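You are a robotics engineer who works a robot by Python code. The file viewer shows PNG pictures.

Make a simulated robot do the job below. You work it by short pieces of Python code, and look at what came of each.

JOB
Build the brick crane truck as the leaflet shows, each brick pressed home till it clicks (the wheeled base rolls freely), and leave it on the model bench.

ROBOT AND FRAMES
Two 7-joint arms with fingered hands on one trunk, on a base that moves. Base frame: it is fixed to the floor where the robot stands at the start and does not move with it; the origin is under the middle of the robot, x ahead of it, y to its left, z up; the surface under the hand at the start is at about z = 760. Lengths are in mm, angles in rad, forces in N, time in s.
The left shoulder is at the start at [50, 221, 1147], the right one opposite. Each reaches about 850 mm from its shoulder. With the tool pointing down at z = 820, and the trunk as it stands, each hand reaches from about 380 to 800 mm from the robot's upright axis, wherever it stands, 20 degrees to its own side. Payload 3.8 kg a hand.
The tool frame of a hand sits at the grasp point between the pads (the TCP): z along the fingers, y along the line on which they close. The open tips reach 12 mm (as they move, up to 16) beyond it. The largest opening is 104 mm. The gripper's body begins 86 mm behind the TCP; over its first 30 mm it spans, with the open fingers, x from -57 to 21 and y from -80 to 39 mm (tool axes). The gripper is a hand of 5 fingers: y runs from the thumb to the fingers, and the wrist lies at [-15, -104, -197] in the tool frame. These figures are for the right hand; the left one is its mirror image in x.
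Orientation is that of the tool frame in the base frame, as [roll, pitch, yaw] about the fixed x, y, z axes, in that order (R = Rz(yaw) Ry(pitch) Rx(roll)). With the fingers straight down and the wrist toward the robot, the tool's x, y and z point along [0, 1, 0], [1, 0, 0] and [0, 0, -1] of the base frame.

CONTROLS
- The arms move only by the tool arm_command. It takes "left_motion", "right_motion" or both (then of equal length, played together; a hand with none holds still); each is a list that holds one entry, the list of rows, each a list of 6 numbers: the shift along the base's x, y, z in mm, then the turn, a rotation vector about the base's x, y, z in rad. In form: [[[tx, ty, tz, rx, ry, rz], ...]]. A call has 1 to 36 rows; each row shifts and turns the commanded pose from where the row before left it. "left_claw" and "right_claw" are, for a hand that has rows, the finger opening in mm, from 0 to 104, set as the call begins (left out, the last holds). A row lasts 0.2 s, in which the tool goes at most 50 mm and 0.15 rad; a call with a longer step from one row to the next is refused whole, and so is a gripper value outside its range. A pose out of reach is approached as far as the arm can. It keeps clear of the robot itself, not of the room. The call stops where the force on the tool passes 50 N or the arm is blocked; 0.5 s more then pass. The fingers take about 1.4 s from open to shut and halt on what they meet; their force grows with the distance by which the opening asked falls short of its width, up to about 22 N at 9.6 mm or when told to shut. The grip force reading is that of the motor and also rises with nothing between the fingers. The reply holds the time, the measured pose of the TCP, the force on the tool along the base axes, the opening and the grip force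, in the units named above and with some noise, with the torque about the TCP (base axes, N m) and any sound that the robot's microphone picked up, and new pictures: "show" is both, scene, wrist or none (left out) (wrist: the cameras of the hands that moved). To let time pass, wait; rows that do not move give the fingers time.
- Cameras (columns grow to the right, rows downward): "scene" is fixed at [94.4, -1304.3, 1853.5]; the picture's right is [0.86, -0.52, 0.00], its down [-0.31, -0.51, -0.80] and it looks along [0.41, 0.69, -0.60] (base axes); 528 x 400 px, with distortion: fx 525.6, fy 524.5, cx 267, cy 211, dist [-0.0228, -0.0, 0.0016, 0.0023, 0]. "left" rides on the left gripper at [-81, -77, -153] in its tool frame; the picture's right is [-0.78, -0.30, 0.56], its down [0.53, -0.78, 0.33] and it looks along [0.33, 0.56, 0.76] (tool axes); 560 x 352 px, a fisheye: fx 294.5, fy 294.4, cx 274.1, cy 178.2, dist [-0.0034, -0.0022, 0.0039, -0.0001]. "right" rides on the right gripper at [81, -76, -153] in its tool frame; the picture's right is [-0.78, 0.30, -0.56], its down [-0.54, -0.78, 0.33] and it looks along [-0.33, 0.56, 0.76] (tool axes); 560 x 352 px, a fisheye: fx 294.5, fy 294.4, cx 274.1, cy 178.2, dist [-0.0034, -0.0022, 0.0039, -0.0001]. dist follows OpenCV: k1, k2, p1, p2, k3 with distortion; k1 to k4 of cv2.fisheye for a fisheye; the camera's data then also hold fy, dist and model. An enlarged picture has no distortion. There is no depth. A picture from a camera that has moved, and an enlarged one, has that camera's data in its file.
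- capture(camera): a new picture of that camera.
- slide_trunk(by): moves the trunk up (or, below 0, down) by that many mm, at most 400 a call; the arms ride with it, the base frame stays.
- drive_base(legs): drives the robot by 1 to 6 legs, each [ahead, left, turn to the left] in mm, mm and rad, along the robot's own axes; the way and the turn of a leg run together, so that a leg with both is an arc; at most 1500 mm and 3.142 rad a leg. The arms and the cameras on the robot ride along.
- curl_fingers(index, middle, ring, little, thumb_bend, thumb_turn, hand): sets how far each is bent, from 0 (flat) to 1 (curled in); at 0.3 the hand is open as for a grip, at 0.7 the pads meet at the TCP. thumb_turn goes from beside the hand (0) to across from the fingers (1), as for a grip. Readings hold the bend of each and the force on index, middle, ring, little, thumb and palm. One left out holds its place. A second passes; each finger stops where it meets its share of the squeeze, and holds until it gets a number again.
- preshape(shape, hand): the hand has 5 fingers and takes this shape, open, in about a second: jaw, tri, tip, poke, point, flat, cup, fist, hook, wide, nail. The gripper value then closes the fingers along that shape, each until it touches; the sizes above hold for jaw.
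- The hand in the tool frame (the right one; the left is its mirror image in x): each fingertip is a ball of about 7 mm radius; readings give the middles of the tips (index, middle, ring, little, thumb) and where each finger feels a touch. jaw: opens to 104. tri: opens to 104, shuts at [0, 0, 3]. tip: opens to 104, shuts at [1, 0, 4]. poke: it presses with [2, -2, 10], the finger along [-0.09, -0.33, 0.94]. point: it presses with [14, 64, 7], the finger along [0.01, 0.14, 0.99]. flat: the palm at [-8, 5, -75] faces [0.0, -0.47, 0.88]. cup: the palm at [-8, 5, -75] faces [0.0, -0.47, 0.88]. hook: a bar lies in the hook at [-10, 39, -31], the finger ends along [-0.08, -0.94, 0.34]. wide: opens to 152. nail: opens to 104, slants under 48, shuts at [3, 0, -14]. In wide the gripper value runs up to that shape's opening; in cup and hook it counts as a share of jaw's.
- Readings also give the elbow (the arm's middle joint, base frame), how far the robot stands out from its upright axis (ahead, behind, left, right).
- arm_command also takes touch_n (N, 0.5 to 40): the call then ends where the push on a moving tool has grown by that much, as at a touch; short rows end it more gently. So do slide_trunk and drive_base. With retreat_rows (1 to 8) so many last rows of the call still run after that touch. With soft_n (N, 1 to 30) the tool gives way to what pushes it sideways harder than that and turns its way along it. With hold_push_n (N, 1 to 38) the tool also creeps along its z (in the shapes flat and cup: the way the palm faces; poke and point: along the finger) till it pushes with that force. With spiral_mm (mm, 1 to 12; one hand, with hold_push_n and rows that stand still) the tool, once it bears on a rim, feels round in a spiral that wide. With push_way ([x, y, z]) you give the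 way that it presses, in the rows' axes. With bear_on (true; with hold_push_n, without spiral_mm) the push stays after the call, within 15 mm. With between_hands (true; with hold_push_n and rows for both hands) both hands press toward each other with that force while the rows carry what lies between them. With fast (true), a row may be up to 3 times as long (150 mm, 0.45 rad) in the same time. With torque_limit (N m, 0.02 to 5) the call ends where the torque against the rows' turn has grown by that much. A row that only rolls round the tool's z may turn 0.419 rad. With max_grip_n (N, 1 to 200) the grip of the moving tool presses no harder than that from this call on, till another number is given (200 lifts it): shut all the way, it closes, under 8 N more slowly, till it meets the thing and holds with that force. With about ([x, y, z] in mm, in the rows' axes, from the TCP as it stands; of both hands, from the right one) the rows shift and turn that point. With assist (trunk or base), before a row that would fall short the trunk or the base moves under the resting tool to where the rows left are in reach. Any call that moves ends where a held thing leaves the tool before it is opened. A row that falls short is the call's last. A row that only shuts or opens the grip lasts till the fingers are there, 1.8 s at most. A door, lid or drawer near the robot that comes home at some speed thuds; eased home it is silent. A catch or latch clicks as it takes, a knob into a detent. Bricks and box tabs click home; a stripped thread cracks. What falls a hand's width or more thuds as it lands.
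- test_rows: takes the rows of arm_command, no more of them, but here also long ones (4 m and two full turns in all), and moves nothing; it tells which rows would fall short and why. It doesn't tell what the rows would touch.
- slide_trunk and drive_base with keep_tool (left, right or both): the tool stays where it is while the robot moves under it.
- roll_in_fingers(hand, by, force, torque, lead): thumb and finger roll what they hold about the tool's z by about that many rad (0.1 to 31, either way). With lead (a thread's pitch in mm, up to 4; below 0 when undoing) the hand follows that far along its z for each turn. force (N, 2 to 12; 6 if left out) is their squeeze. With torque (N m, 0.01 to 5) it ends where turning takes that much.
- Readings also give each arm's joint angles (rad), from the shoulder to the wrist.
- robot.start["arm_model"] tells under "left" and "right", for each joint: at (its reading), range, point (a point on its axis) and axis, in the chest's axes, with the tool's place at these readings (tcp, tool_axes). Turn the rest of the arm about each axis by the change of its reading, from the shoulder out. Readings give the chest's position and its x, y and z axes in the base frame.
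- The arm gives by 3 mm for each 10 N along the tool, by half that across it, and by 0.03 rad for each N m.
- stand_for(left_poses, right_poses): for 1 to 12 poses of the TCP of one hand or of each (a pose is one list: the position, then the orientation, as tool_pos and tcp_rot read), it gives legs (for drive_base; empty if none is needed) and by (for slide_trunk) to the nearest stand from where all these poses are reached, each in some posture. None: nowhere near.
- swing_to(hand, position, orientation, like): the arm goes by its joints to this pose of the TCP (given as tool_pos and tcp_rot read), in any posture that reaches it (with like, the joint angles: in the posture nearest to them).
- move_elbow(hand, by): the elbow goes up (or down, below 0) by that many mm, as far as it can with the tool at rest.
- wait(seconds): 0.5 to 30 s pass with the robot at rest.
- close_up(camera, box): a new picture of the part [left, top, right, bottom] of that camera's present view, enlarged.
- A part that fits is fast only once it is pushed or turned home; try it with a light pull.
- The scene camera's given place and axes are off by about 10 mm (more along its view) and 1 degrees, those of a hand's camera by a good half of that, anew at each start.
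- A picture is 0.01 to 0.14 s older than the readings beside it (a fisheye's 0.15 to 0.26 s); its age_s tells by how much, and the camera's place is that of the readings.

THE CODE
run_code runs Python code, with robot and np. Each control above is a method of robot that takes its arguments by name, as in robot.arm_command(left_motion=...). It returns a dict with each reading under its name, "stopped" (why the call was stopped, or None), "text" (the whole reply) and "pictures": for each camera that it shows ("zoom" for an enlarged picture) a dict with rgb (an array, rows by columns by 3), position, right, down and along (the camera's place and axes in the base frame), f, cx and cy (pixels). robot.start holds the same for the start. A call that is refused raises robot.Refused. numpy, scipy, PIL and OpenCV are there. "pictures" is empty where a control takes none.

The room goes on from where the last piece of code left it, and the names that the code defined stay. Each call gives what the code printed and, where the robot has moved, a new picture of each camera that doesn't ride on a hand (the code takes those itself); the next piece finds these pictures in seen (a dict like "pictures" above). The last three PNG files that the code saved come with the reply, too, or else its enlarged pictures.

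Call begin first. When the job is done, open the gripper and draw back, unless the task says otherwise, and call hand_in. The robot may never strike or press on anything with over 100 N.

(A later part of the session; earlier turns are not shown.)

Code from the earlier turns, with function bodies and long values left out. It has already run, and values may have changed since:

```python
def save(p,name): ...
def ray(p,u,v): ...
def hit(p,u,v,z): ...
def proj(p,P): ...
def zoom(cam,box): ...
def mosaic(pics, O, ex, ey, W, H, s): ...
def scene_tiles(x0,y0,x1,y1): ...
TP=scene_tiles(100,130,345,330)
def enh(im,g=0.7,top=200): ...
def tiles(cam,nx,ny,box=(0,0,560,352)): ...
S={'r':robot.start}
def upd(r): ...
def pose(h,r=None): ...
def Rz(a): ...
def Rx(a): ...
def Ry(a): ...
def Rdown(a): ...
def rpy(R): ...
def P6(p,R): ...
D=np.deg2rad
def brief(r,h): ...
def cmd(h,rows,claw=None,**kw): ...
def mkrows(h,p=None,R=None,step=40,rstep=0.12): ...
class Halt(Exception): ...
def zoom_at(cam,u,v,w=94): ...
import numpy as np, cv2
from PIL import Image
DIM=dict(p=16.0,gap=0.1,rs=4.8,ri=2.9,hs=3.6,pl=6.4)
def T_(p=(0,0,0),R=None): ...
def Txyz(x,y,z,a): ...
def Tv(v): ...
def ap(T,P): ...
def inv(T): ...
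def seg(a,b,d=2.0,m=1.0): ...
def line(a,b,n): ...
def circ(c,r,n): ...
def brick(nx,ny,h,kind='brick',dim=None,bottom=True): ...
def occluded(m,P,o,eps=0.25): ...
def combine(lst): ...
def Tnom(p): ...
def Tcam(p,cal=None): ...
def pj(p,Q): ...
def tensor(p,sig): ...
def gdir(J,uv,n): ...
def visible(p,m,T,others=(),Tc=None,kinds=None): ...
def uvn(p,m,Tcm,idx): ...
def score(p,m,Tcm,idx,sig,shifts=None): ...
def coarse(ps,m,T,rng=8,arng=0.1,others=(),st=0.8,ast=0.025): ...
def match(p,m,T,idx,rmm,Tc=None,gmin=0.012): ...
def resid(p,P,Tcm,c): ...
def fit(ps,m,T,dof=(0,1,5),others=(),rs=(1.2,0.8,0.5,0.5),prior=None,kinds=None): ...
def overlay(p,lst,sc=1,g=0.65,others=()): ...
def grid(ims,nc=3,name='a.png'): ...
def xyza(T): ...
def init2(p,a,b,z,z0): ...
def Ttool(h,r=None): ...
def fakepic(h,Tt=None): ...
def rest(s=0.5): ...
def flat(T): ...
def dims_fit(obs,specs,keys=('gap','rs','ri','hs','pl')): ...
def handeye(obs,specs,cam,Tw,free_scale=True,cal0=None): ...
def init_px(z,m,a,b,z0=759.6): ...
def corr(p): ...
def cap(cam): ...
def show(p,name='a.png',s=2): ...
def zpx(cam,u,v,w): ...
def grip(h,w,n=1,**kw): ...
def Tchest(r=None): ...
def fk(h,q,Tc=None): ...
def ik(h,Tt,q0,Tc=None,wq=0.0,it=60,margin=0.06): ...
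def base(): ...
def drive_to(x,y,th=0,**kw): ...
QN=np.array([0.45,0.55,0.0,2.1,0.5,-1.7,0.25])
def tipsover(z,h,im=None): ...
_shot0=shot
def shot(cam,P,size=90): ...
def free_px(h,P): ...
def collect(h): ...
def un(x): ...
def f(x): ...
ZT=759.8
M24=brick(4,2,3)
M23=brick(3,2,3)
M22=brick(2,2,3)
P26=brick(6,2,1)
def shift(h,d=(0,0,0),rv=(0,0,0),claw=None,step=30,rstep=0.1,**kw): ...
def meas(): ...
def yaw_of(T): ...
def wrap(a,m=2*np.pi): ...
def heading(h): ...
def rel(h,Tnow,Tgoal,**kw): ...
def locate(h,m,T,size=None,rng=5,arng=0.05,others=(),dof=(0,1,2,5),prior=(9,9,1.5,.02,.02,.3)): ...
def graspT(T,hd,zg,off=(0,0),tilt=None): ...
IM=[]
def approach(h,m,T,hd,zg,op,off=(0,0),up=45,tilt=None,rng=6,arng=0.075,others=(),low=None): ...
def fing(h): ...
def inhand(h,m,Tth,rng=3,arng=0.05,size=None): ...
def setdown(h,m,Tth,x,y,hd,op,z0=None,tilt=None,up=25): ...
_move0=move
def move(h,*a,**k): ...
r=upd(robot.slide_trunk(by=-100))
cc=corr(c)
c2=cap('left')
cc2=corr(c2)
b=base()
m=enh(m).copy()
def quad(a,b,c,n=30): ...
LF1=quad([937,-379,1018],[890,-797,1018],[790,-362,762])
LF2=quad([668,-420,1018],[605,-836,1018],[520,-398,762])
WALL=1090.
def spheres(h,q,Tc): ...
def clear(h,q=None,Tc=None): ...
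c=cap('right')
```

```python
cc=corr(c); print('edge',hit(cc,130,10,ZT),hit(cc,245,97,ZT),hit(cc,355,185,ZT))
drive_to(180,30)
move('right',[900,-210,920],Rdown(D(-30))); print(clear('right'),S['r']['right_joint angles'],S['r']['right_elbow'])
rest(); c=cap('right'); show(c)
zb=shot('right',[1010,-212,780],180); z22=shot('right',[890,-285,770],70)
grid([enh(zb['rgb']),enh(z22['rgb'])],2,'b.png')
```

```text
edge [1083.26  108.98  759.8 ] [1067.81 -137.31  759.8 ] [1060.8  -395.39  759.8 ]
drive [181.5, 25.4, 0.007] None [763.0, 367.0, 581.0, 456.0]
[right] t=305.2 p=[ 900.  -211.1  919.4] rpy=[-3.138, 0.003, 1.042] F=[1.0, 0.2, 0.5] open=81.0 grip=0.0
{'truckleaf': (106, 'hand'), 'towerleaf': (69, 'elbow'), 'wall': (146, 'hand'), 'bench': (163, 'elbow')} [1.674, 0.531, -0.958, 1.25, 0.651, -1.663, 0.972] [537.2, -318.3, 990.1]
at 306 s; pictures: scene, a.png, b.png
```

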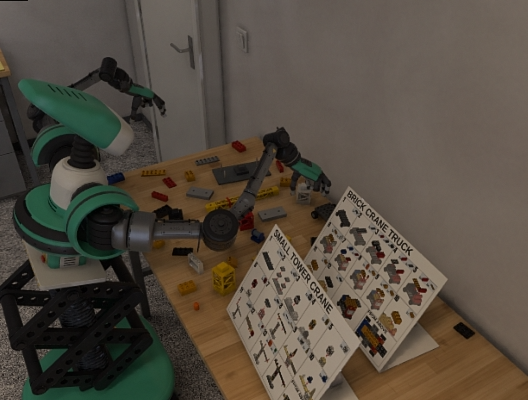

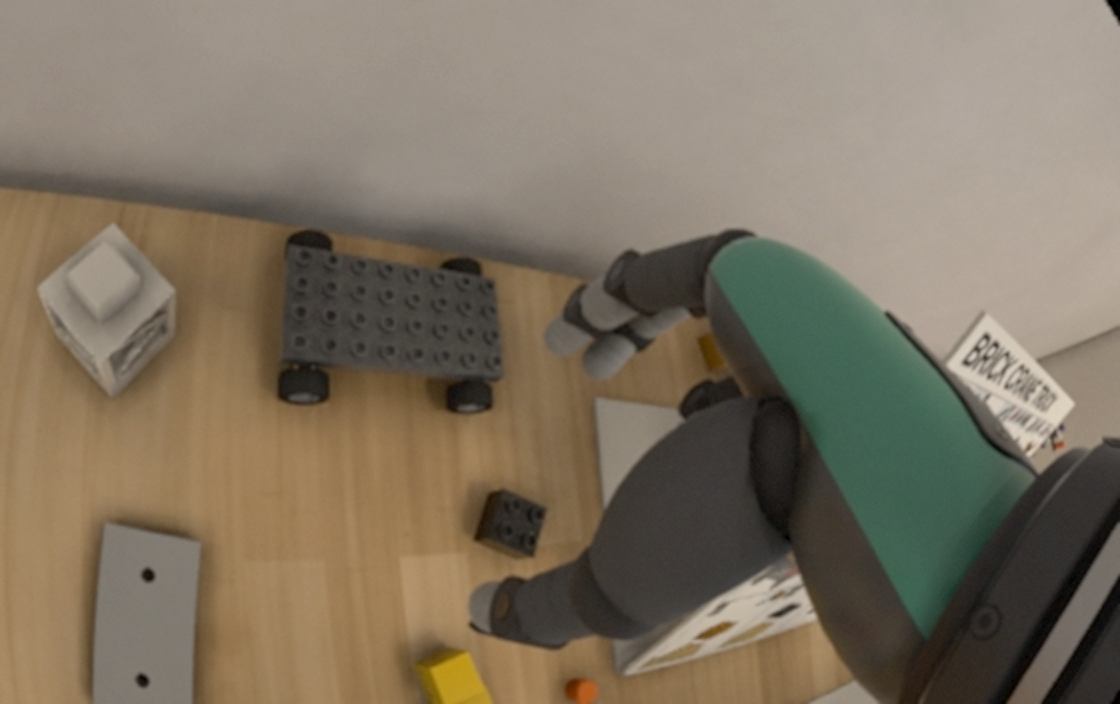

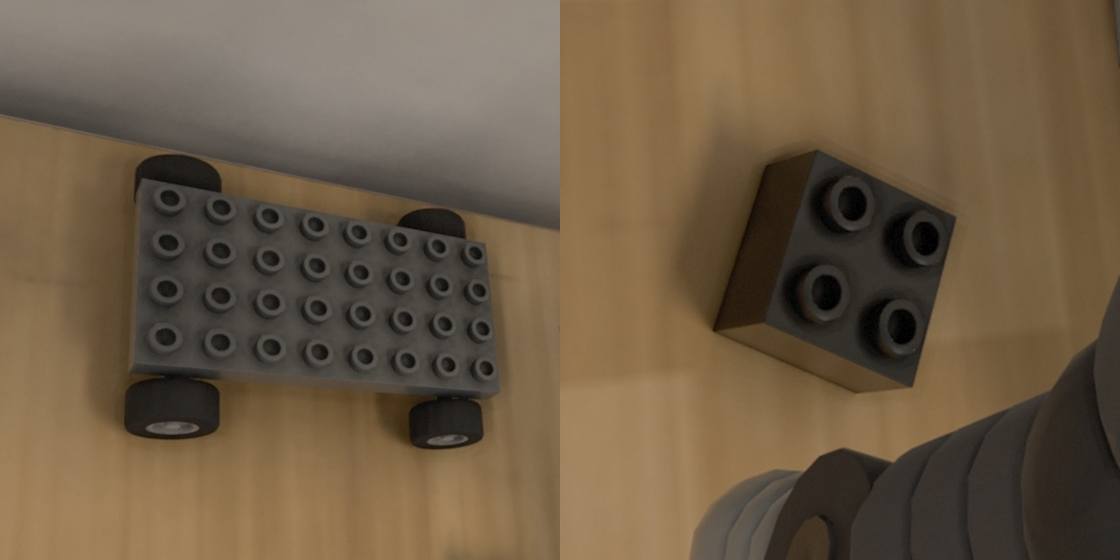

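```python
IM.clear()
B84=brick(8,4,1)
def init_px(z,m,a,b,z0=None):
    z0=ZT if z0 is None else z0; zc=corr(z)
    zz=z0+m['H']+DIM['hs']; A=hit(zc,*a,zz);B=hit(zc,*b,zz); c=(A+B)/2
    print('len',np.linalg.norm(B-A)); return Txyz(c[0],c[1],z0,np.arctan2(*(B-A)[1::-1]))
for z0 in (775,780,785): T=init_px(zb,B84,(168,265),(481,310),z0)
T=init_px(zb,B84,(168,265),(481,310),780)
T,s=coarse([zb],B84,T,rng=4,arng=0.05); Tbase,i=fit([zb],B84,T,dof=(0,1,2,5),rs=(2,1.5,1,0.7,0.5)); print(xyza(Tbase),i)
IM.append(overlay(zb,[(B84,Tbase)]))
T=init_px(z22,M22,(275,247),(348,283)); T,s=coarse([z22],M22,T,rng=4,arng=0.1); T22,i=fit([z22],M22,T); print(xyza(T22),i); IM.append(overlay(z22,[(M22,T22)]))
zc=corr(zb); print('edge',hit(zc,5,117,ZT),hit(zc,300,180,ZT),hit(zc,555,229,ZT))
cc=corr(c); print('edge',hit(cc,5,95,ZT),'leaf foot',hit(cc,298,200,ZT),hit(cc,310,337,ZT),'yellow',hit(cc,356,176,770),'white',hit(cc,56,197,ZT),'leafTL',hit(cc,492,157,1018))
print('wheel',[ap(inv(Tbase),hit(zc,u,v,ZT+14.5)) for u,v in [(172,428),(447,441),(125,410),(219,410)]])
grid(IM)
for a in (0,):
    Tt=T_([Tbase[0,3],Tbase[1,3],Tbase[2,3]+6],Rdown(wrap(yaw_of(Tbase),np.pi/2)))
    rest(); rows=mkrows('right',Tt[:3,3],Tt[:3,:3]); print(robot.test_rows(right_motion=[[[float(x) for x in r_] for r_ in rows]])['text'])
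```

```text
len 116.10602864533291
len 114.04671108756204
len 111.98739352979115
len 114.04671108756204
(1003.94 -213.59 785.75 | r0.00 p0.00 yaw -91.51) {'n': 978, 'nvis': 1065, 'inl': 945, 'med': 0.26, 'sd': [0.046, 0.061, 0.122, 0.001]}
len 15.799345723274246
(887.69 -281.35 759.80 | r0.00 p0.00 yaw -116.84) {'n': 218, 'nvis': 219, 'inl': 213, 'med': 0.29, 'sd': [0.025, 0.021, 0.002]}
edge [1070.97 -114.1   759.8 ] [1067.45 -214.79  759.8 ] [1066.13 -338.64  759.8 ]
edge [1073.54   23.86  759.8 ] leaf foot [ 968.59 -369.57  759.8 ] [ 777.67 -353.97  759.8 ] yellow [1010.91 -501.24  770.  ] white [960.16 -61.37 759.8 ] leafTL [ 934.36 -397.23 1018.  ]
wheel [array([-48.86, -46.15, -11.45]), array([ 48.92, -46.52, -11.45]), array([-62.68, -41.  , -11.45]), array([-34.51, -39.28, -11.45])]
right hand would fall short: row 5 (row 5: the arm is stretched; short by 5.0 mm and 0.017 rad; the last pose is in reach with the trunk moved by -50.0 mm; with assist the robot looks for a place from which the rows are in reach)
right fingertips at the last pose, as now bent (base frame): [[1050.0, -206.0, 787.0], [1050.0, -223.0, 787.0], [995.0, -238.0, 847.0], [994.0, -250.0, 853.0], [955.0, -211.0, 788.0]]
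at 306 s; pictures: scene, a.png
```

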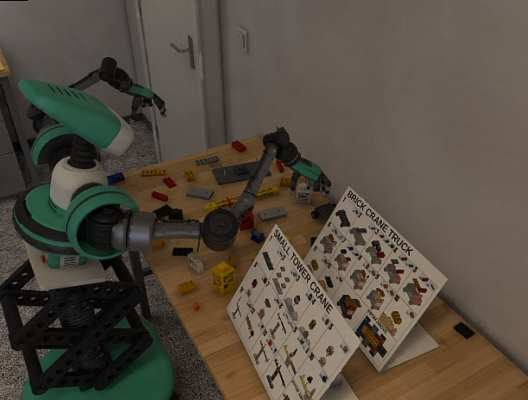

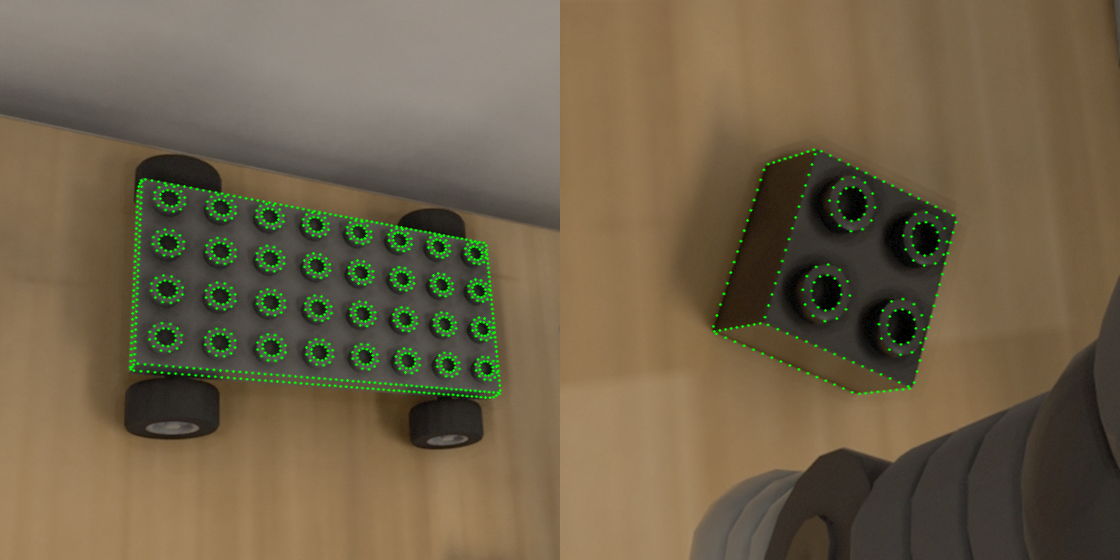

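```python
IM.clear(); WALL=1075.
move('right',[900,-200,940],Rdown(0))
r=upd(robot.slide_trunk(by=-55)); print(brief(r,'right'),r['chest position'],r['trunk travel left (down, up)'],clear('right'),clear('left'))
T,G,z=approach('right',B84,Tbase,0,6.0,74,up=40,low=20,rng=4,arng=0.025)
print(clear('right'),S['r']['right_joint angles'],fing('right'))
grid(IM)
```

```text
[right] t=308.1 p=[ 897.3 -198.2  939.9] rpy=[-3.139, 0.003, 1.571] F=[0.2, -1.2, -0.4] open=81.0 grip=0.1
[right] t=309.3 p=[ 902.8 -200.2  891.5] rpy=[-3.131, -0.003, 1.572] F=[0.7, 1.1, 0.2] open=81.0 grip=0.0 STOP:the arm was blocked (no touch is felt); the commanded pose is now the measured one [251.4, 28.0, 997.7] [-85.0, 371.0] {'truckleaf': (114, 'hand'), 'towerleaf': (30, 'elbow'), 'wall': (119, 'hand'), 'bench': (85, 'elbow')} {'truckleaf': (736, 'hand'), 'towerleaf': (671, 'upper'), 'wall': (429, 'hand'), 'bench': (183, 'elbow')}
seen (1003.49 -215.40 785.80 | r0.00 p0.00 yaw -91.52) 788 1065
seen (1003.57 -216.23 784.84 | r0.00 p0.00 yaw -91.56) 677 1058
to go [ -0.98   0.57 -18.82]
{'truckleaf': (94, 'wrist'), 'towerleaf': (102, 'elbow'), 'wall': (17, 'hand'), 'bench': (123, 'elbow')} [1.744, 0.248, -0.682, 0.539, 0.649, -1.159, 0.148] open 76.1 grip 0.0 ff [0.0, 0.0, 0.0, 0.0, 0.0, 0.0] tips [[7.8, 43.8, 3.6], [-9.3, 44.3, 4.5], [-0.2, -45.2, 2.6]] F [-0.2, -0.4, -0.2]
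at 313 s; pictures: scene, a.png
```

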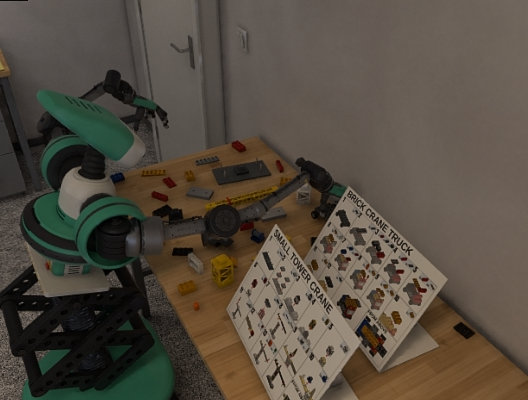

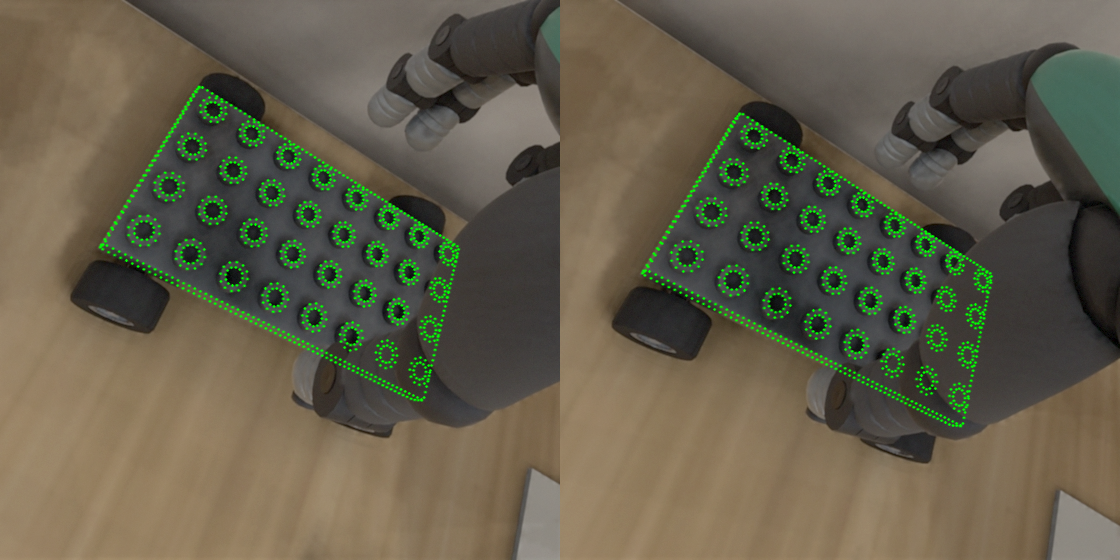

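```python
z=zoom('scene',[180,240,268,306.5]); z['cam']='scene'
m0=mosaic(TP,[700,-150,765],[0,-1,0],[-1,0,0],300,300,1.8); m1=mosaic([z],[700,-150,765],[0,-1,0],[-1,0,0],300,300,1.8)
old=np.zeros_like(z['rgb'])
uu,vv=np.meshgrid(np.arange(528),np.arange(399))
for p in TP:
    mu=((uu-z['cx'])/z['f']*p['f']+p['cx']).astype(np.float32); mv=((vv-z['cy'])/z['f']*p['f']+p['cy']).astype(np.float32)
    ok=(mu>=0)&(mu<527)&(mv>=0)&(mv<398); old[ok]=cv2.remap(p['rgb'],mu,mv,cv2.INTER_LINEAR)[ok]
grid([cv2.resize(enh(old),None,fx=1.7,fy=1.7),cv2.resize(enh(z['rgb']),None,fx=1.7,fy=1.7)],2)
```

```text
at 313 s; pictures: a.png
```

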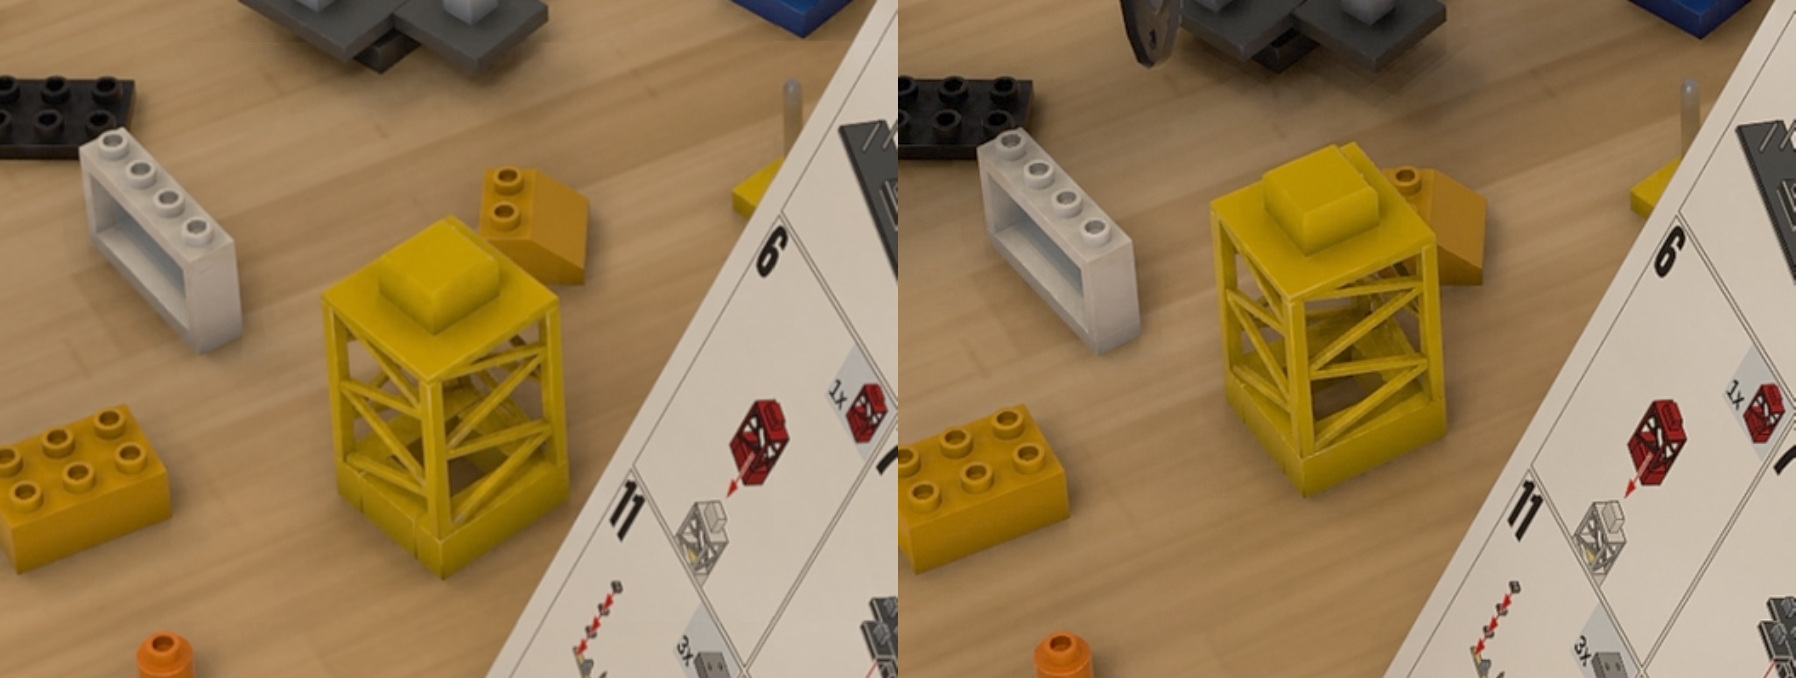

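```python
def h2(u,v,zz): return hit(z,u/1.7,v/1.7,zz)
o=[h2(338,490,760),h2(443,578,760),h2(568,496,760)]; n=[h2(1229-898,418,760),h2(1306-898,496,760),h2(1446-898,432,760)]
co=(o[0]+o[2])/2; cn=(n[0]+n[2])/2
print('old',co,'new',cn,'shift',np.linalg.norm(cn-co),'turn',np.rad2deg(np.arctan2(*(n[2]-n[1])[1::-1])-np.arctan2(*(o[2]-o[1])[1::-1])),'side',np.linalg.norm(o[2]-o[1]))
for zz in (830,840,850,860,870): print(zz,h2(438,258,zz),h2(430,378,zz))
print(S['r']['right_elbow'])
```

```text
old [ 549.12 -306.76  760.  ] new [ 558.38 -280.22  760.  ] shift 28.1047844058531 turn -9.986441110392613 side 46.434718653265136
830 [ 558.78 -286.27  830.  ] [ 534.82 -328.2   830.  ]
840 [ 554.24 -296.22  840.  ] [ 530.52 -337.74  840.  ]
850 [ 549.7  -306.17  850.  ] [ 526.22 -347.27  850.  ]
860 [ 545.17 -316.11  860.  ] [ 521.91 -356.81  860.  ]
870 [ 540.63 -326.06  870.  ] [ 517.61 -366.35  870.  ]
[576.1, -246.8, 954.9]
at 313 s; pictures: none, as the robot has not moved
```

```python
TALL=[(558,-280,35,852),(548,55,35,852),(775,-75,35,852),(995,-52,35,852),(698,-400,25,860),(660,-110,55,815),(900,230,95,812),(735,-250,25,815),(512,-190,34,803)]
def clear(h,q=None,Tc=None):
    q=S['r'][h+'_joint angles'] if q is None else q; Tc=Tchest() if Tc is None else Tc; res={}
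    for nm,c,r in spheres(h,q,Tc):
        L=[('leaf',min(np.linalg.norm(LF1-c,axis=1).min(),np.linalg.norm(LF2-c,axis=1).min())-r),('wall',WALL-c[0]-r),
           ('tall',min(np.hypot(max(np.hypot(c[0]-x,c[1]-y)-rr,0),max(c[2]-zt,0)) for x,y,rr,zt in TALL)-r)]
        if nm!='hand': L.append(('bench',np.linalg.norm(np.maximum([395-c[0],c[1]-460,c[2]-790],0))-r))
        for k,d in L:
            if k not in res or d<res[k][0]: res[k]=(int(d),nm)
    return res
def armclear(h):
    m=1e9
    for nm,c,r in spheres(h,S['r'][h+'_joint angles'],Tchest()):
        if nm in('upper','elbow','fore'):
            m=min(m,np.linalg.norm(LF1-c,axis=1).min()-r,np.linalg.norm(LF2-c,axis=1).min()-r,min(np.hypot(max(np.hypot(c[0]-x,c[1]-y)-rr,0),max(c[2]-zt,0)) for x,y,rr,zt in TALL)-r,np.linalg.norm(np.maximum([395-c[0],c[1]-460,c[2]-790],0))-r)
    return m
def trunk(by,**k):
    r=upd(robot.slide_trunk(by=float(by),**k)); print('trunk',r['trunk travel left (down, up)'],r['chest position'],r['stopped'])
    if r['stopped']: raise Halt(r['stopped'])
print(clear('right'))
IM.clear()
rest(); T,i,z=locate('right',B84,T,rng=2,arng=0); G=graspT(T,0,6.0)
rel('right',z['Tt'],G,touch_n=4); print(brief(S['r'],'right'))
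grip('right',0,max_grip_n=18); rest(1.2); print(fing('right'),S['r'].get('right_touch'))
Tth=inhand('right',B84,inv(G)@T,rng=5,arng=0.025)
shift('right',[-6,0,24],step=8); rest(); print(fing('right'),S['r']['right_mean force'],S['r'].get('right_touch'))
Tth=inhand('right',B84,Tth,rng=3,arng=0)
print(clear('right')); grid(IM)
```

```text
{'leaf': (94, 'wrist'), 'wall': (17, 'hand'), 'tall': (31, 'elbow'), 'bench': (93, 'elbow')}
[right] t=314.3 p=[1005.2 -213.9  790.9] rpy=[3.141, -0.001, 1.543] F=[-0.2, -0.1, -0.3] open=76.1 grip=0.0
open 56.1 grip 18.5 ff [8.7, 9.1, 0.0, 0.0, 17.7, 0.0] tips [[8.4, 33.9, 3.9], [-7.9, 33.4, 3.8], [0.0, -38.5, 2.6]] F [1.0, -0.4, -0.2] [[9.3, 29.5, 4.6], [-8.3, 30.1, 3.8], None, None, [-0.3, -33.6, 3.3]]
held (1003.13 -214.20 785.11 | r0.24 p0.05 yaw -91.18) | in tool [-1.91 -1.46  5.55] 590 1054 [0.066, 0.081, 0.129, 0.002, 0.002, 0.001]
open 56.4 grip 18.2 ff [8.9, 8.6, 0.0, 0.0, 17.5, 0.2] tips [[8.4, 33.9, 3.9], [-9.0, 34.5, 4.1], [1.7, -38.4, 3.9]] F [-0.7, -0.2, -0.3] [0.27, 0.05, -0.74] [[8.7, 29.7, 3.6], [-9.0, 30.1, 4.3], None, None, [2.3, -33.3, 3.1]]
held (996.55 -213.24 807.92 | r0.07 p0.00 yaw -92.56) | in tool [-1.51 -1.6   5.66] 590 1054 [0.068, 0.082, 0.128, 0.002, 0.002, 0.001]
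{'leaf': (92, 'elbow'), 'wall': (24, 'hand'), 'tall': (20, 'elbow'), 'bench': (82, 'elbow')}
at 319 s; pictures: scene, a.png
```

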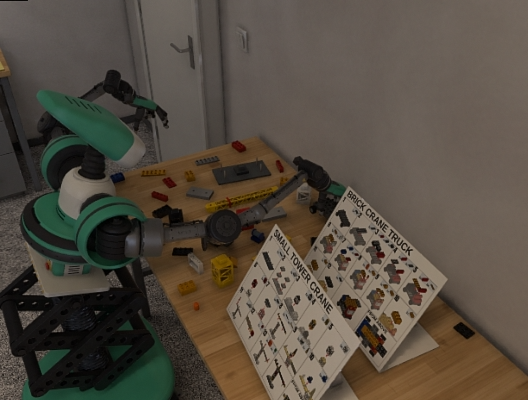

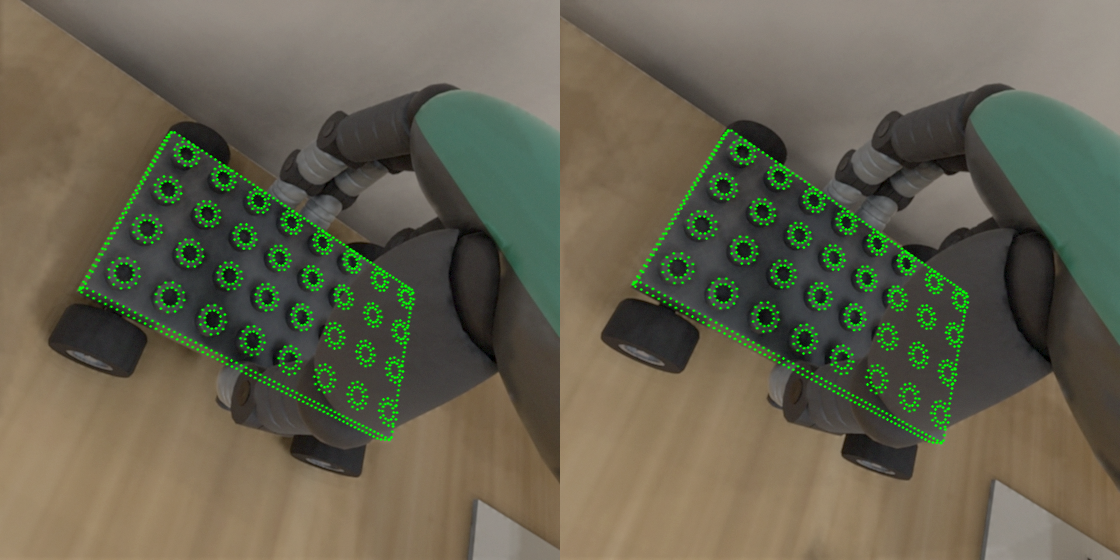

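```python
for k in range(3):
    trunk(52); print(clear('right'),S['r']['right_elbow'])
    shift('right',[-25,15,0],step=15); print(clear('right'),S['r']['right_elbow'],pose('right')[0])
    if armclear('right')<15: raise Halt('close')
print(fing('right'))
```

```text
trunk [-121.0, 336.0] [235.2, 28.5, 1039.1] None
{'leaf': (102, 'wrist'), 'wall': (23, 'hand'), 'tall': (107, 'elbow'), 'bench': (160, 'wrist')} [563.7, -213.9, 1027.1]
{'leaf': (99, 'elbow'), 'wall': (50, 'hand'), 'tall': (48, 'elbow'), 'bench': (110, 'elbow')} [554.1, -262.0, 969.2] [ 972.5 -197.9  848.2]
trunk [-173.0, 284.0] [210.3, 27.6, 1098.8] None
{'leaf': (120, 'hand'), 'wall': (49, 'hand'), 'tall': (131, 'hand'), 'bench': (201, 'elbow')} [540.1, -213.8, 1062.0]
{'leaf': (132, 'hand'), 'wall': (74, 'hand'), 'tall': (86, 'elbow'), 'bench': (147, 'elbow')} [529.4, -233.6, 1009.0] [ 948.5 -181.4  901.2]
trunk [-225.0, 232.0] [192.6, 28.2, 1148.9] None
{'leaf': (135, 'hand'), 'wall': (74, 'hand'), 'tall': (158, 'hand'), 'bench': (228, 'elbow')} [522.5, -210.1, 1090.0]
{'leaf': (151, 'hand'), 'wall': (100, 'hand'), 'tall': (129, 'elbow'), 'bench': (185, 'elbow')} [506.3, -217.7, 1045.5] [ 922.  -169.8  952. ]
open 55.9 grip 18.5 ff [8.9, 8.8, 0.0, 0.1, 17.7, 0.0] tips [[8.5, 33.7, 4.5], [-9.0, 34.5, 4.1], [0.7, -39.2, 3.0]] F [-0.3, 0.2, -0.8]
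at 325 s; pictures: scene
```

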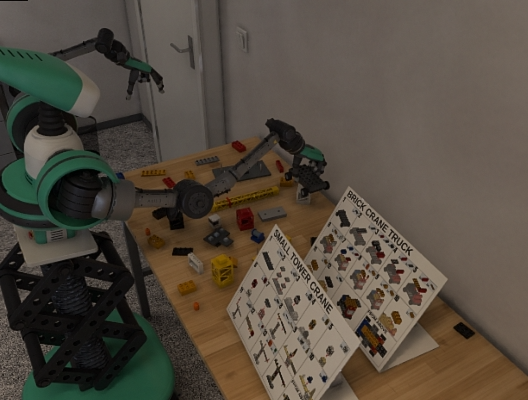

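```python
IM.clear()
drive_to(-20,40); 
move('right',[520,-100,950],Rdown(0),step=25); print(clear('right'))
drive_to(-20,330)
move('right',[475,235,880],Rdown(0),step=25); print(clear('right'),clear('left'),S['r']['right_joint angles'],S['r']['right_elbow'])
rest(); Tth=inhand('right',B84,Tth,rng=2,arng=0)
Tp=setdown('right',B84,Tth,472,238,0,78,z0=ZT+25.6)
Ttr,i,z=locate('right',B84,Tp,rng=5); print(xyza(Ttr),i); IM.append(overlay(z,[(B84,Ttr)]))
grid(IM)
```

```text
drive [-20.3, 40.8, -0.002] None [810.0, 383.0, 582.0, 343.0]
[right] t=330.0 p=[519.5 -99.5 949.3] rpy=[3.136, -0.003, 1.573] F=[-0.6, 0.7, -0.7] open=55.5 grip=18.0
{'leaf': (280, 'hand'), 'wall': (502, 'hand'), 'tall': (167, 'hand'), 'bench': (156, 'elbow')}
drive [-16.6, 338.1, -0.016] None [605.0, 383.0, 583.0, 371.0]
[right] t=334.3 p=[475.3 235.4 882. ] rpy=[-3.14, 0.0, 1.572] F=[0.5, 0.5, -1.3] open=55.8 grip=17.5
{'leaf': (507, 'elbow'), 'wall': (546, 'hand'), 'tall': (126, 'hand'), 'bench': (180, 'elbow')} {'leaf': (1049, 'hand'), 'wall': (622, 'hand'), 'tall': (625, 'hand'), 'bench': (462, 'upper')} [0.557, 0.312, -0.52, 2.098, 0.152, -1.731, 0.599] [167.5, 39.4, 894.7]
held (473.05 233.30 875.15 | r-0.29 p1.09 yaw -90.36) | in tool [-2.39 -1.69  5.41] 603 1053 [0.065, 0.085, 0.127, 0.002, 0.002, 0.001]
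[right] t=339.5 p=[471.2 241.9 792.3] rpy=[3.137, 0.019, 1.576] F=[-0.4, 0.8, -0.3] open=55.8 grip=17.9 STOP:stopped in row 6 (right hand): the force on the tool changed by as much as was asked; the commanded pose now lies on the row's line, as far along as the tool got
(470.17 238.90 785.00 | r0.00 p0.00 yaw -90.18) {'n': 795, 'nvis': 1062, 'inl': 761, 'med': 0.24, 'sd': [0.041, 0.048, 0.108, 0.001]}
at 343 s; pictures: scene, a.png
```

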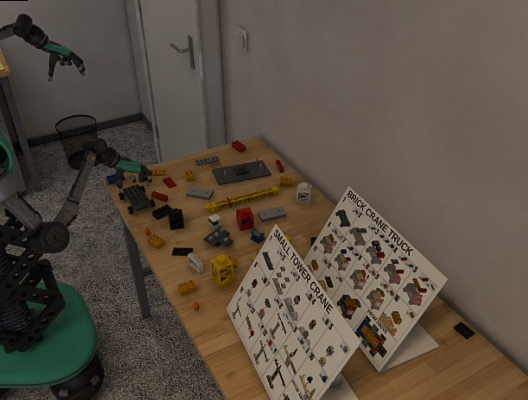

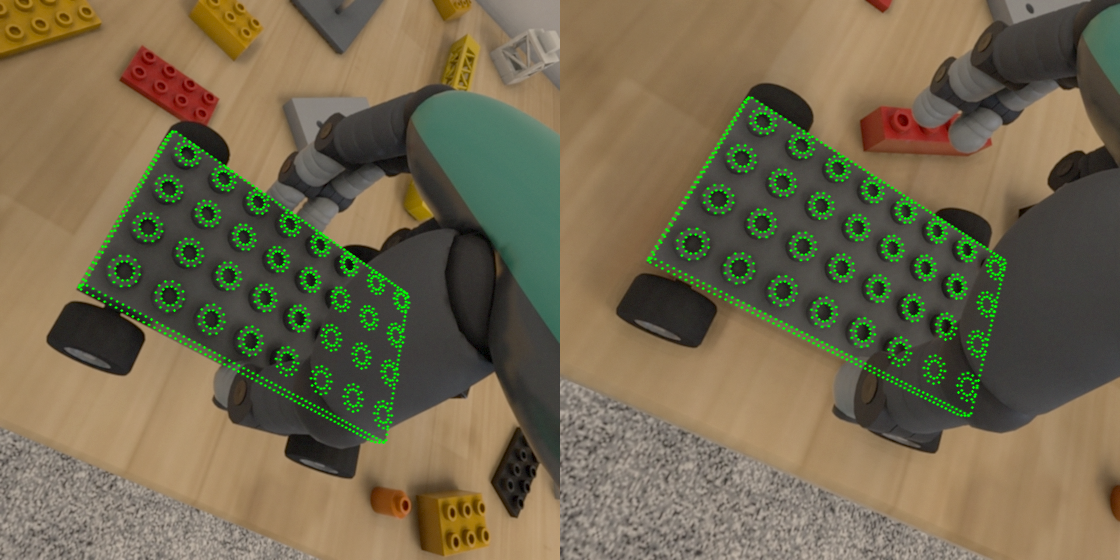

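```python
IM.clear()
def handsph(h,r):
    s=-1 if h=='left' else 1; tips=np.array(r[h+'_fingertips'],float); o=[]; sh=r[h+'_shape']
    def cap_(a,b,ra,rb):
        for t in np.linspace(0,1,int(np.linalg.norm(np.array(b)-a)/5)+2): o.append((*(a+(np.array(b)-a)*t),ra+(rb-ra)*t))
    for i in range(4):
        t=tips[i]
        if t[2]>-25:
            n=np.clip((3-t[2])/17,0,1); a=t+[0,5+7*n,-14+6*n]; b=t+[0,9+13*n,-42+10*n]
            cap_(t,a,8,9); cap_(a,b,9,10); cap_(b,[t[0],8,-95],10,13)
        else:
            a=t+[0,13,14]; b=t+[0,38,12]; cap_(t,a,8,9); cap_(a,b,9,10); cap_(b,[t[0],8,-95],10,12)
    t=tips[4]; n=np.clip((3-t[2])/17,0,1); a=t+[0,-20-8*n,-18+14*n]; b=np.array([4*s,-52+0.3*(t[1]+23),-68])
    cap_(t,a,9.5,11); cap_(a,b,11,14); cap_(b,[6*s,-45,-92],18,29); cap_(np.array([-10*s,-5,-95.]),[-15*s,-70,-150],30,36)
    return np.array(o)
def addmask(z):
    m=np.zeros(z['rgb'].shape[:2],np.uint8); Ti=inv(Tcam(z))
    for h in ('left','right'):
        Tt=z['Tt'] if z['cam']==h else Ttool(h,z['r']); sp=handsph(h,z['r']); C=ap(Ti@Tt,sp[:,:3])
        for c,rr in zip(C,sp[:,3]):
            d=np.linalg.norm(c)
            if c[2]<rr+5 or d>z.get('dist_',1e9)+12: continue
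            w=c/d; u=np.cross(w,[0,1,0]); u/=np.linalg.norm(u); v=np.cross(w,u); a=np.linspace(0,2*np.pi,20)[:,None]; k=rr/d
            Q=w*np.sqrt(1-k*k)+k*(u*np.cos(a)+v*np.sin(a))
            if Q[:,2].min()<0.05: continue
            cv2.fillConvexPoly(m,pj(z,Q).clip(-5000,5000).astype(np.int32),1)
    z['mask']=m>0
def shot(cam,P,size=90):
    z=_shot0(cam,P,size); z['r']={k:v for k,v in S['r'].items() if k not in('pictures','text','arm_model')}
    z['dist_']=np.linalg.norm(np.array(P)-z['position']); addmask(z); return z
def maskover(z):
    im=enh(z['rgb']).copy(); cs,_=cv2.findContours(z['mask'].astype(np.uint8),cv2.RETR_LIST,cv2.CHAIN_APPROX_NONE); cv2.drawContours(im,cs,-1,(255,0,0),1); return im
def swing(h,p,R,like=None):
    Tt=T_(p,R); q,e=ik(h,Tt,QN if like is None else like); 
    r=upd(robot.swing_to(hand=h,position=[float(x) for x in p],orientation=rpy(R),like=q.tolist())); print('swing',q,e,r[h+'_joint angles'],r['stopped'])
    if r['stopped']: raise Halt(r['stopped'])
IM.append(maskover(shot('right',pose('right')[0],130)))
move('right',[450,80,1000],Rdown(0))
b=base(); swing('left',[b[0]+450,b[1]+320,960],Rdown(0))
upd(robot.preshape(shape='nail',hand='left')); grip('left',42); rest()
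IM.append(maskover(shot('left',pose('left')[0],130)))
grid(IM)
```

```text
[right] t=344.8 p=[ 451.2   77.3 1001.6] rpy=[-3.139, 0.003, 1.566] F=[0.0, 0.4, 0.1] open=80.3 grip=0.0
swing [ 0.34  0.61  0.25  2.28  0.67 -1.83  0.23] 0.1781173047131689 [0.307, 0.709, 0.23, 2.276, 0.745, -1.763, 0.309] None
at 351 s; pictures: scene, a.png
```

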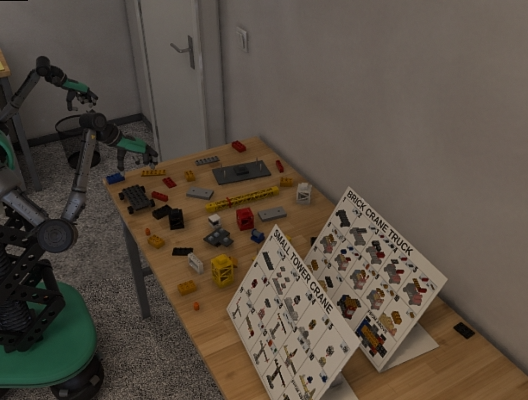

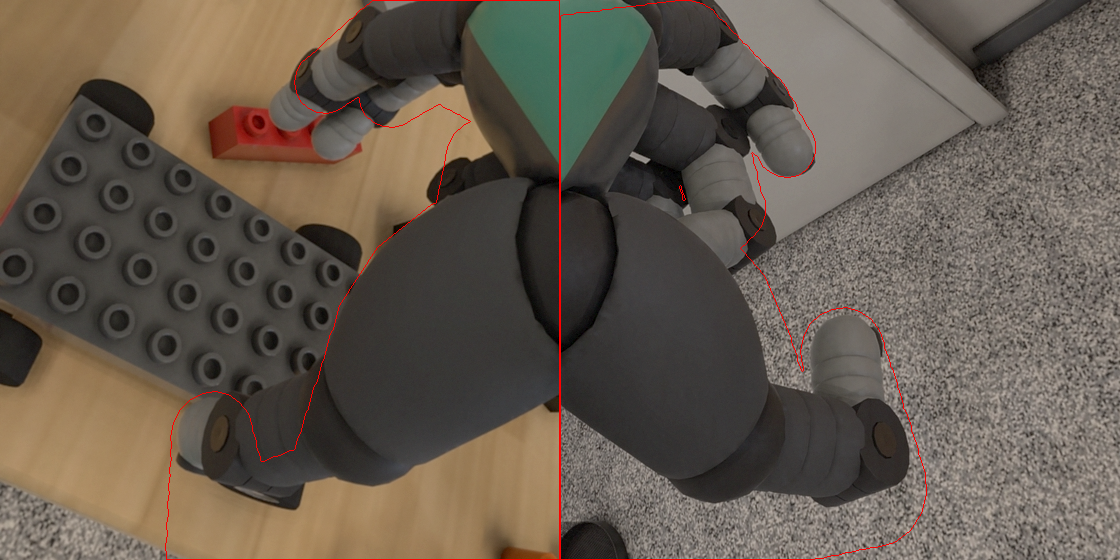

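```python
IM.clear()
def handsph(h,r):
    s=-1 if h=='left' else 1; tips=np.array(r[h+'_fingertips'],float); o=[]
    def cap_(a,b,ra,rb):
        for t in np.linspace(0,1,int(np.linalg.norm(np.array(b)-a)/5)+2): o.append((*(a+(np.array(b)-a)*t),ra+(rb-ra)*t))
    for i in range(4):
        t=tips[i]
        if t[2]>-25:
            n=np.clip((3-t[2])/17,0,1); a=t+[0,5+7*n,-14+6*n]; b=t+[0,9+13*n,-42+10*n]
            cap_(t,a,7.5,8.5); cap_(a,b,9,10); cap_(b,[t[0],8,-95],10,13)
        else:
            a=t+[0,13,14]; b=t+[0,38,12]; cap_(t,a,8,9); cap_(a,b,9,10); cap_(b,[t[0],8,-95],10,12)
    t=tips[4]; n=np.clip((3-t[2])/17,0,1); a=t+[0,-17-8*n,-19+14*n]; b=np.array([2*s,-46+0.3*(t[1]+23),-56])
    cap_(t,a,9,11); cap_(a,b,11,14); cap_(b,[6*s,-45,-92],16,29); cap_(np.array([-10*s,-5,-95.]),[-15*s,-70,-150],30,36)
    return np.array(o)
def addmask(z):
    m=np.zeros(z['rgb'].shape[:2],np.uint8); Ti=inv(Tcam(z))
    for h in ('left','right'):
        Tt=z['Tt'] if z['cam']==h else Ttool(h,z['r']); sp=handsph(h,z['r']); C=ap(Ti@Tt,sp[:,:3])
        for c,rr in zip(C,sp[:,3]):
            d=np.linalg.norm(c)
            if c[2]<rr+5 or d>z.get('dist_',1e9)+8: continue
            w=c/d; u=np.cross(w,[0,1,0]); u/=np.linalg.norm(u); v=np.cross(w,u); a=np.linspace(0,2*np.pi,20)[:,None]; k=rr/d
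            Q=w*np.sqrt(1-k*k)+k*(u*np.cos(a)+v*np.sin(a))
            if Q[:,2].min()<0.05: continue
            cv2.fillConvexPoly(m,pj(z,Q).clip(-5000,5000).astype(np.int32),1)
    z['mask']=m>0
def stow(h,z=None):
    b=base(); s=1 if h=='left' else -1; z=S['r']['chest position'][2]-140 if z is None else z
    p=pose(h)[0]
    if p[2]<z-60: move(h,[p[0],p[1],min(z,p[2]+120)],quiet=True)
    move(h,[b[0]+300,b[1]+s*400,z],Rdown(s*D(15)),quiet=True); print('stow',h,S['r'][h+'_joint angles'],S['r'][h+'_elbow'])
stow('right')
drive_to(-20,290); drive_to(165,290)
print(clear('right'),clear('left'))
move('left',[720,450,930],Rdown(D(-60))); print(clear('left'),S['r']['left_joint angles'],S['r']['left_elbow'])
for k in range(2):
    trunk(-40); print(clear('right'),clear('left'))
    if min(armclear('left'),armclear('right'))<60: raise Halt('close')
move('left',[800,380,830],Rdown(D(-95))); print(clear('left'),S['r']['left_joint angles'],S['r']['left_elbow'])
rest(); c=cap('left'); show(c)
```

```text
Traceback (most recent call last):
  File "code50", line 34, in <module>
    stow('right')
    ~~~~^^^^^^^^^
  File "code50", line 33, in stow
    move(h,[b[0]+300,b[1]+s*400,z],Rdown(s*D(15)),quiet=True); print('stow',h,S['r'][h+'_joint angles'],S['r'][h+'_elbow'])
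    ~~~~^^^^^^^^^^^^^^^^^^^^^^^^^^^^^^^^^^^^^^^^^^^^^^^^^^^^^
  File "code38", line 4, in move
    rest(); return _move0(h,*a,**k)
                   ~~~~~~^^^^^^^^^^
  File "code8", line 24, in move
    if 'would fall short' in t: raise Halt(t)
                                ^^^^^^^^^^^^^
Halt: right hand would fall short: row 4, 5, 6 (row 4: joint 4 at its end (1 is at the shoulder); short by 11.0 mm and 0.017 rad; the last pose is in reach with the trunk moved by -100.0 mm; with assist the robot looks for a place from which the rows are in reach)
right fingertips at the last pose, as now bent (base frame): [[329.0, -64.0, 1002.0], [324.0, -80.0, 1002.0], [269.0, -82.0, 1062.0], [265.0, -93.0, 1068.0], [237.0, -48.0, 1003.0]]
at 351 s; pictures: scene
```

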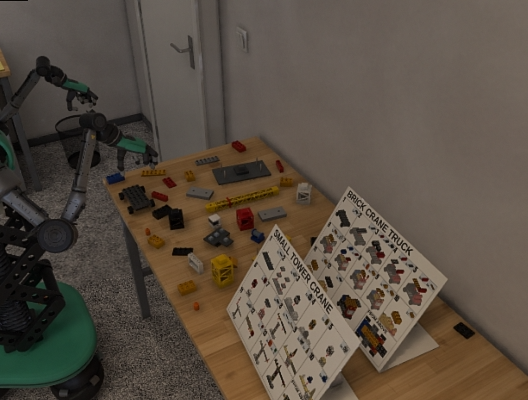

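```python
def stow(h,z=None):
    b=base(); s=1 if h=='left' else -1; z=S['r']['chest position'][2]-120 if z is None else z
    p=pose(h)[0]
    if p[2]<z-60: move(h,[p[0],p[1],min(z,p[2]+120)],quiet=True)
    move(h,[b[0]+390,b[1]+s*430,z],Rdown(0),quiet=True); print('stow',h,S['r'][h+'_joint angles'],S['r'][h+'_elbow'])
stow('right')
drive_to(-20,290); drive_to(165,290)
print(clear('right'),clear('left'))
move('left',[720,450,930],Rdown(D(-60))); print(clear('left'),S['r']['left_joint angles'],S['r']['left_elbow'])
for k in range(2):
    if min(armclear('left'),armclear('right'))<75: raise Halt('close')
    trunk(-40); print(clear('right'),clear('left'))
move('left',[800,380,830],Rdown(D(-95))); print(clear('left'),S['r']['left_joint angles'],S['r']['left_elbow'])
rest(); c=cap('left'); show(c)
```

```text
stow right [0.106, 0.925, 0.709, 2.196, 1.136, -1.775, 0.145] [43.2, -127.6, 981.5]
drive [-19.8, 289.0, 0.002] None [516.0, 384.0, 492.0, 536.0]
drive [165.4, 289.5, 0.003] None [515.0, 391.0, 492.0, 535.0]
{'leaf': (254, 'hand'), 'wall': (460, 'hand'), 'tall': (213, 'hand'), 'bench': (181, 'elbow')} {'leaf': (940, 'hand'), 'wall': (413, 'hand'), 'tall': (407, 'hand'), 'bench': (239, 'elbow')}
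[left] t=360.1 p=[718.3 452.6 930.1] rpy=[3.142, -0.002, 0.521] F=[-0.9, 0.0, 0.1] open=41.9 grip=0.0
{'leaf': (796, 'hand'), 'wall': (298, 'hand'), 'tall': (212, 'hand'), 'bench': (182, 'elbow')} [0.866, 0.492, -0.337, 1.639, 1.101, -1.613, -0.539] [404.4, 639.7, 963.9]
trunk [-182.0, 275.0] [187.0, 289.2, 1108.3] None
{'leaf': (244, 'hand'), 'wall': (461, 'hand'), 'tall': (177, 'hand'), 'bench': (135, 'elbow')} {'leaf': (786, 'hand'), 'wall': (296, 'hand'), 'tall': (184, 'hand'), 'bench': (167, 'elbow')}
trunk [-142.0, 315.0] [203.5, 290.8, 1066.0] None
{'leaf': (238, 'hand'), 'wall': (461, 'hand'), 'tall': (144, 'hand'), 'bench': (96, 'elbow')} {'leaf': (782, 'hand'), 'wall': (296, 'hand'), 'tall': (162, 'hand'), 'bench': (161, 'elbow')}
[left] t=364.5 p=[800.9 379.  829. ] rpy=[-3.141, 0.007, -0.086] F=[-0.4, -0.7, 0.3] open=41.9 grip=0.1
{'leaf': (692, 'hand'), 'wall': (194, 'wrist'), 'tall': (60, 'hand'), 'bench': (124, 'elbow')} [1.391, 0.225, -0.611, 0.895, 1.304, -1.672, -1.218] [512.0, 561.0, 958.6]
at 365 s; pictures: scene, a.png
```

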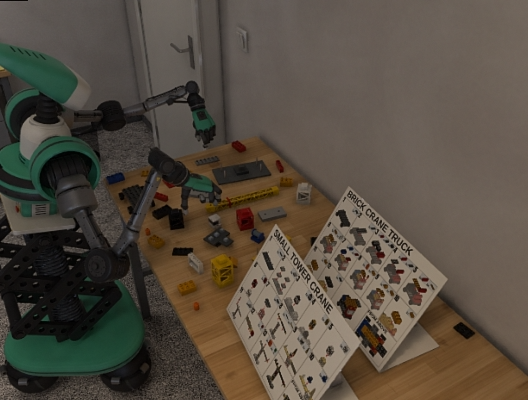

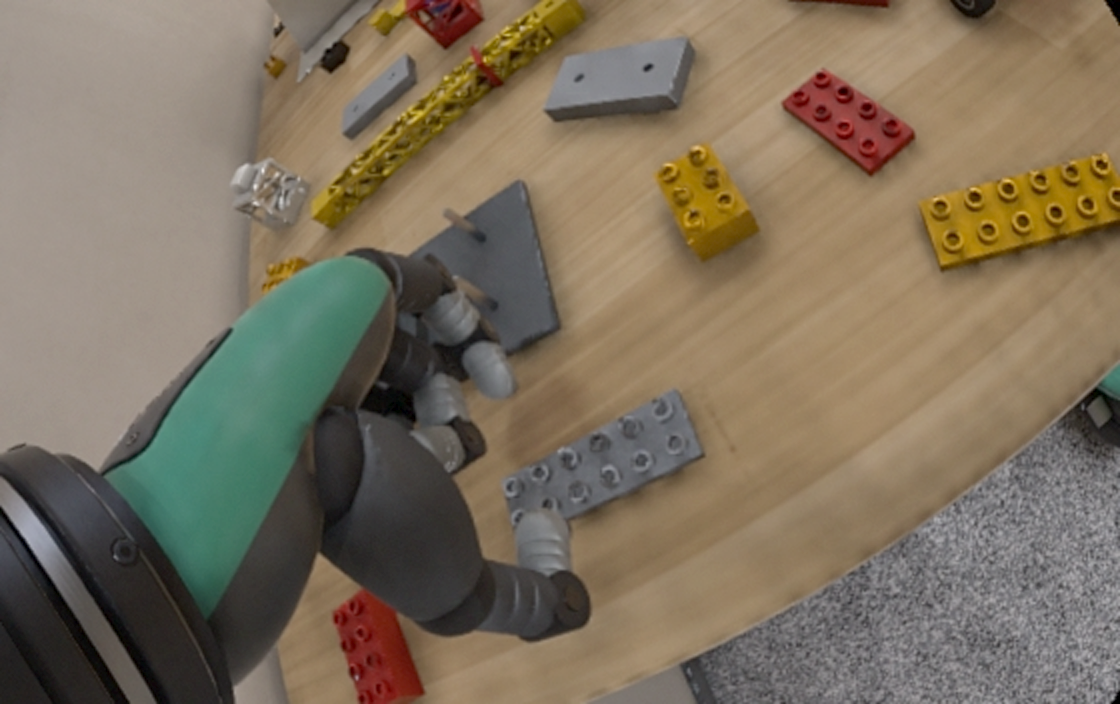

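```python
IM.clear(); cc=corr(c)
def init_c(cc,m,a,b):
    zz=ZT+m['H']+DIM['hs']; A=hit(cc,*a,zz);B=hit(cc,*b,zz); c_=(A+B)/2
    return Txyz(c_[0],c_[1],ZT,np.arctan2(*(B-A)[1::-1]))
PARTS={}
for k,m,a,b in [('grey',P26,(258,251),(334,213)),('yelB',M23,(342,82),(355,105)),('red24',M24,(174,306),(187,346))]:
    T,i,z=locate('left',m,init_c(cc,m,a,b),rng=8,arng=0.15); PARTS[k]=T; print(k,xyza(T),i['inl'],i['nvis']); IM.append(overlay(z,[(m,T)]))
def nailpick(h,m,T,hd,off=(0,0),gn=5,op=42):
    T,G,z=approach(h,m,T,hd,-5.5,op,off=off,up=40,low=13,rng=4,arng=0.025)
    rel(h,z['Tt'],T_([0,0,3.5])@G); rest()
    for k in range(3):
        T,i,z=locate(h,m,T,rng=2,arng=0); G=graspT(T,hd,-5.5,off); d=G[:3,3]-z['Tt'][:3,3]; print('off by',d)
        if abs(d@G[:3,0])<0.7 and abs(d@G[:3,1])<2.5: break
        shift(h,[d[0],d[1],d[2]+3.5]); rest()
    r=cmd(h,[[0,0,-1,0,0,0]]*10,touch_n=3)
    r=cmd(h,[[0]*6]*4,hold_push_n=3)
    r=cmd(h,[[0]*6]*6,0,hold_push_n=3,max_grip_n=gn); rest(0.6); print(fing(h),S['r'].get(h+'_touch'))
    shift(h,[0,0,24],step=8); rest(); print(fing(h),S['r'].get(h+'_touch'))
    Tth=inv(G)@T; Tth[2,3]=-6.3
    return inhand(h,m,Tth,rng=4)
Tth=nailpick('left',P26,PARTS['grey'],D(-95))
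grid(IM)
```

```text
grey (810.03 361.11 760.24 | r0.00 p0.00 yaw 172.01) 397 433
yelB (700.25 285.87 760.13 | r0.00 p0.00 yaw 79.82) 218 255
Traceback (most recent call last):
  File "code52", line 8, in <module>
    T,i,z=locate('left',m,init_c(cc,m,a,b),rng=8,arng=0.15); PARTS[k]=T; print(k,xyza(T),i['inl'],i['nvis']); IM.append(overlay(z,[(m,T)]))
          ~~~~~~^^^^^^^^^^^^^^^^^^^^^^^^^^^^^^^^^^^^^^^^^^^
  File "code29", line 12, in locate
    if rng: T1,s=coarse([z],m,T,rng=rng,arng=arng,others=others)
                 ~~~~~~^^^^^^^^^^^^^^^^^^^^^^^^^^^^^^^^^^^^^^^^^
TypeError: 'int' object is not subscriptable
at 365 s; pictures: 652_zoom.png, 653_zoom.png, 654_zoom.png
```

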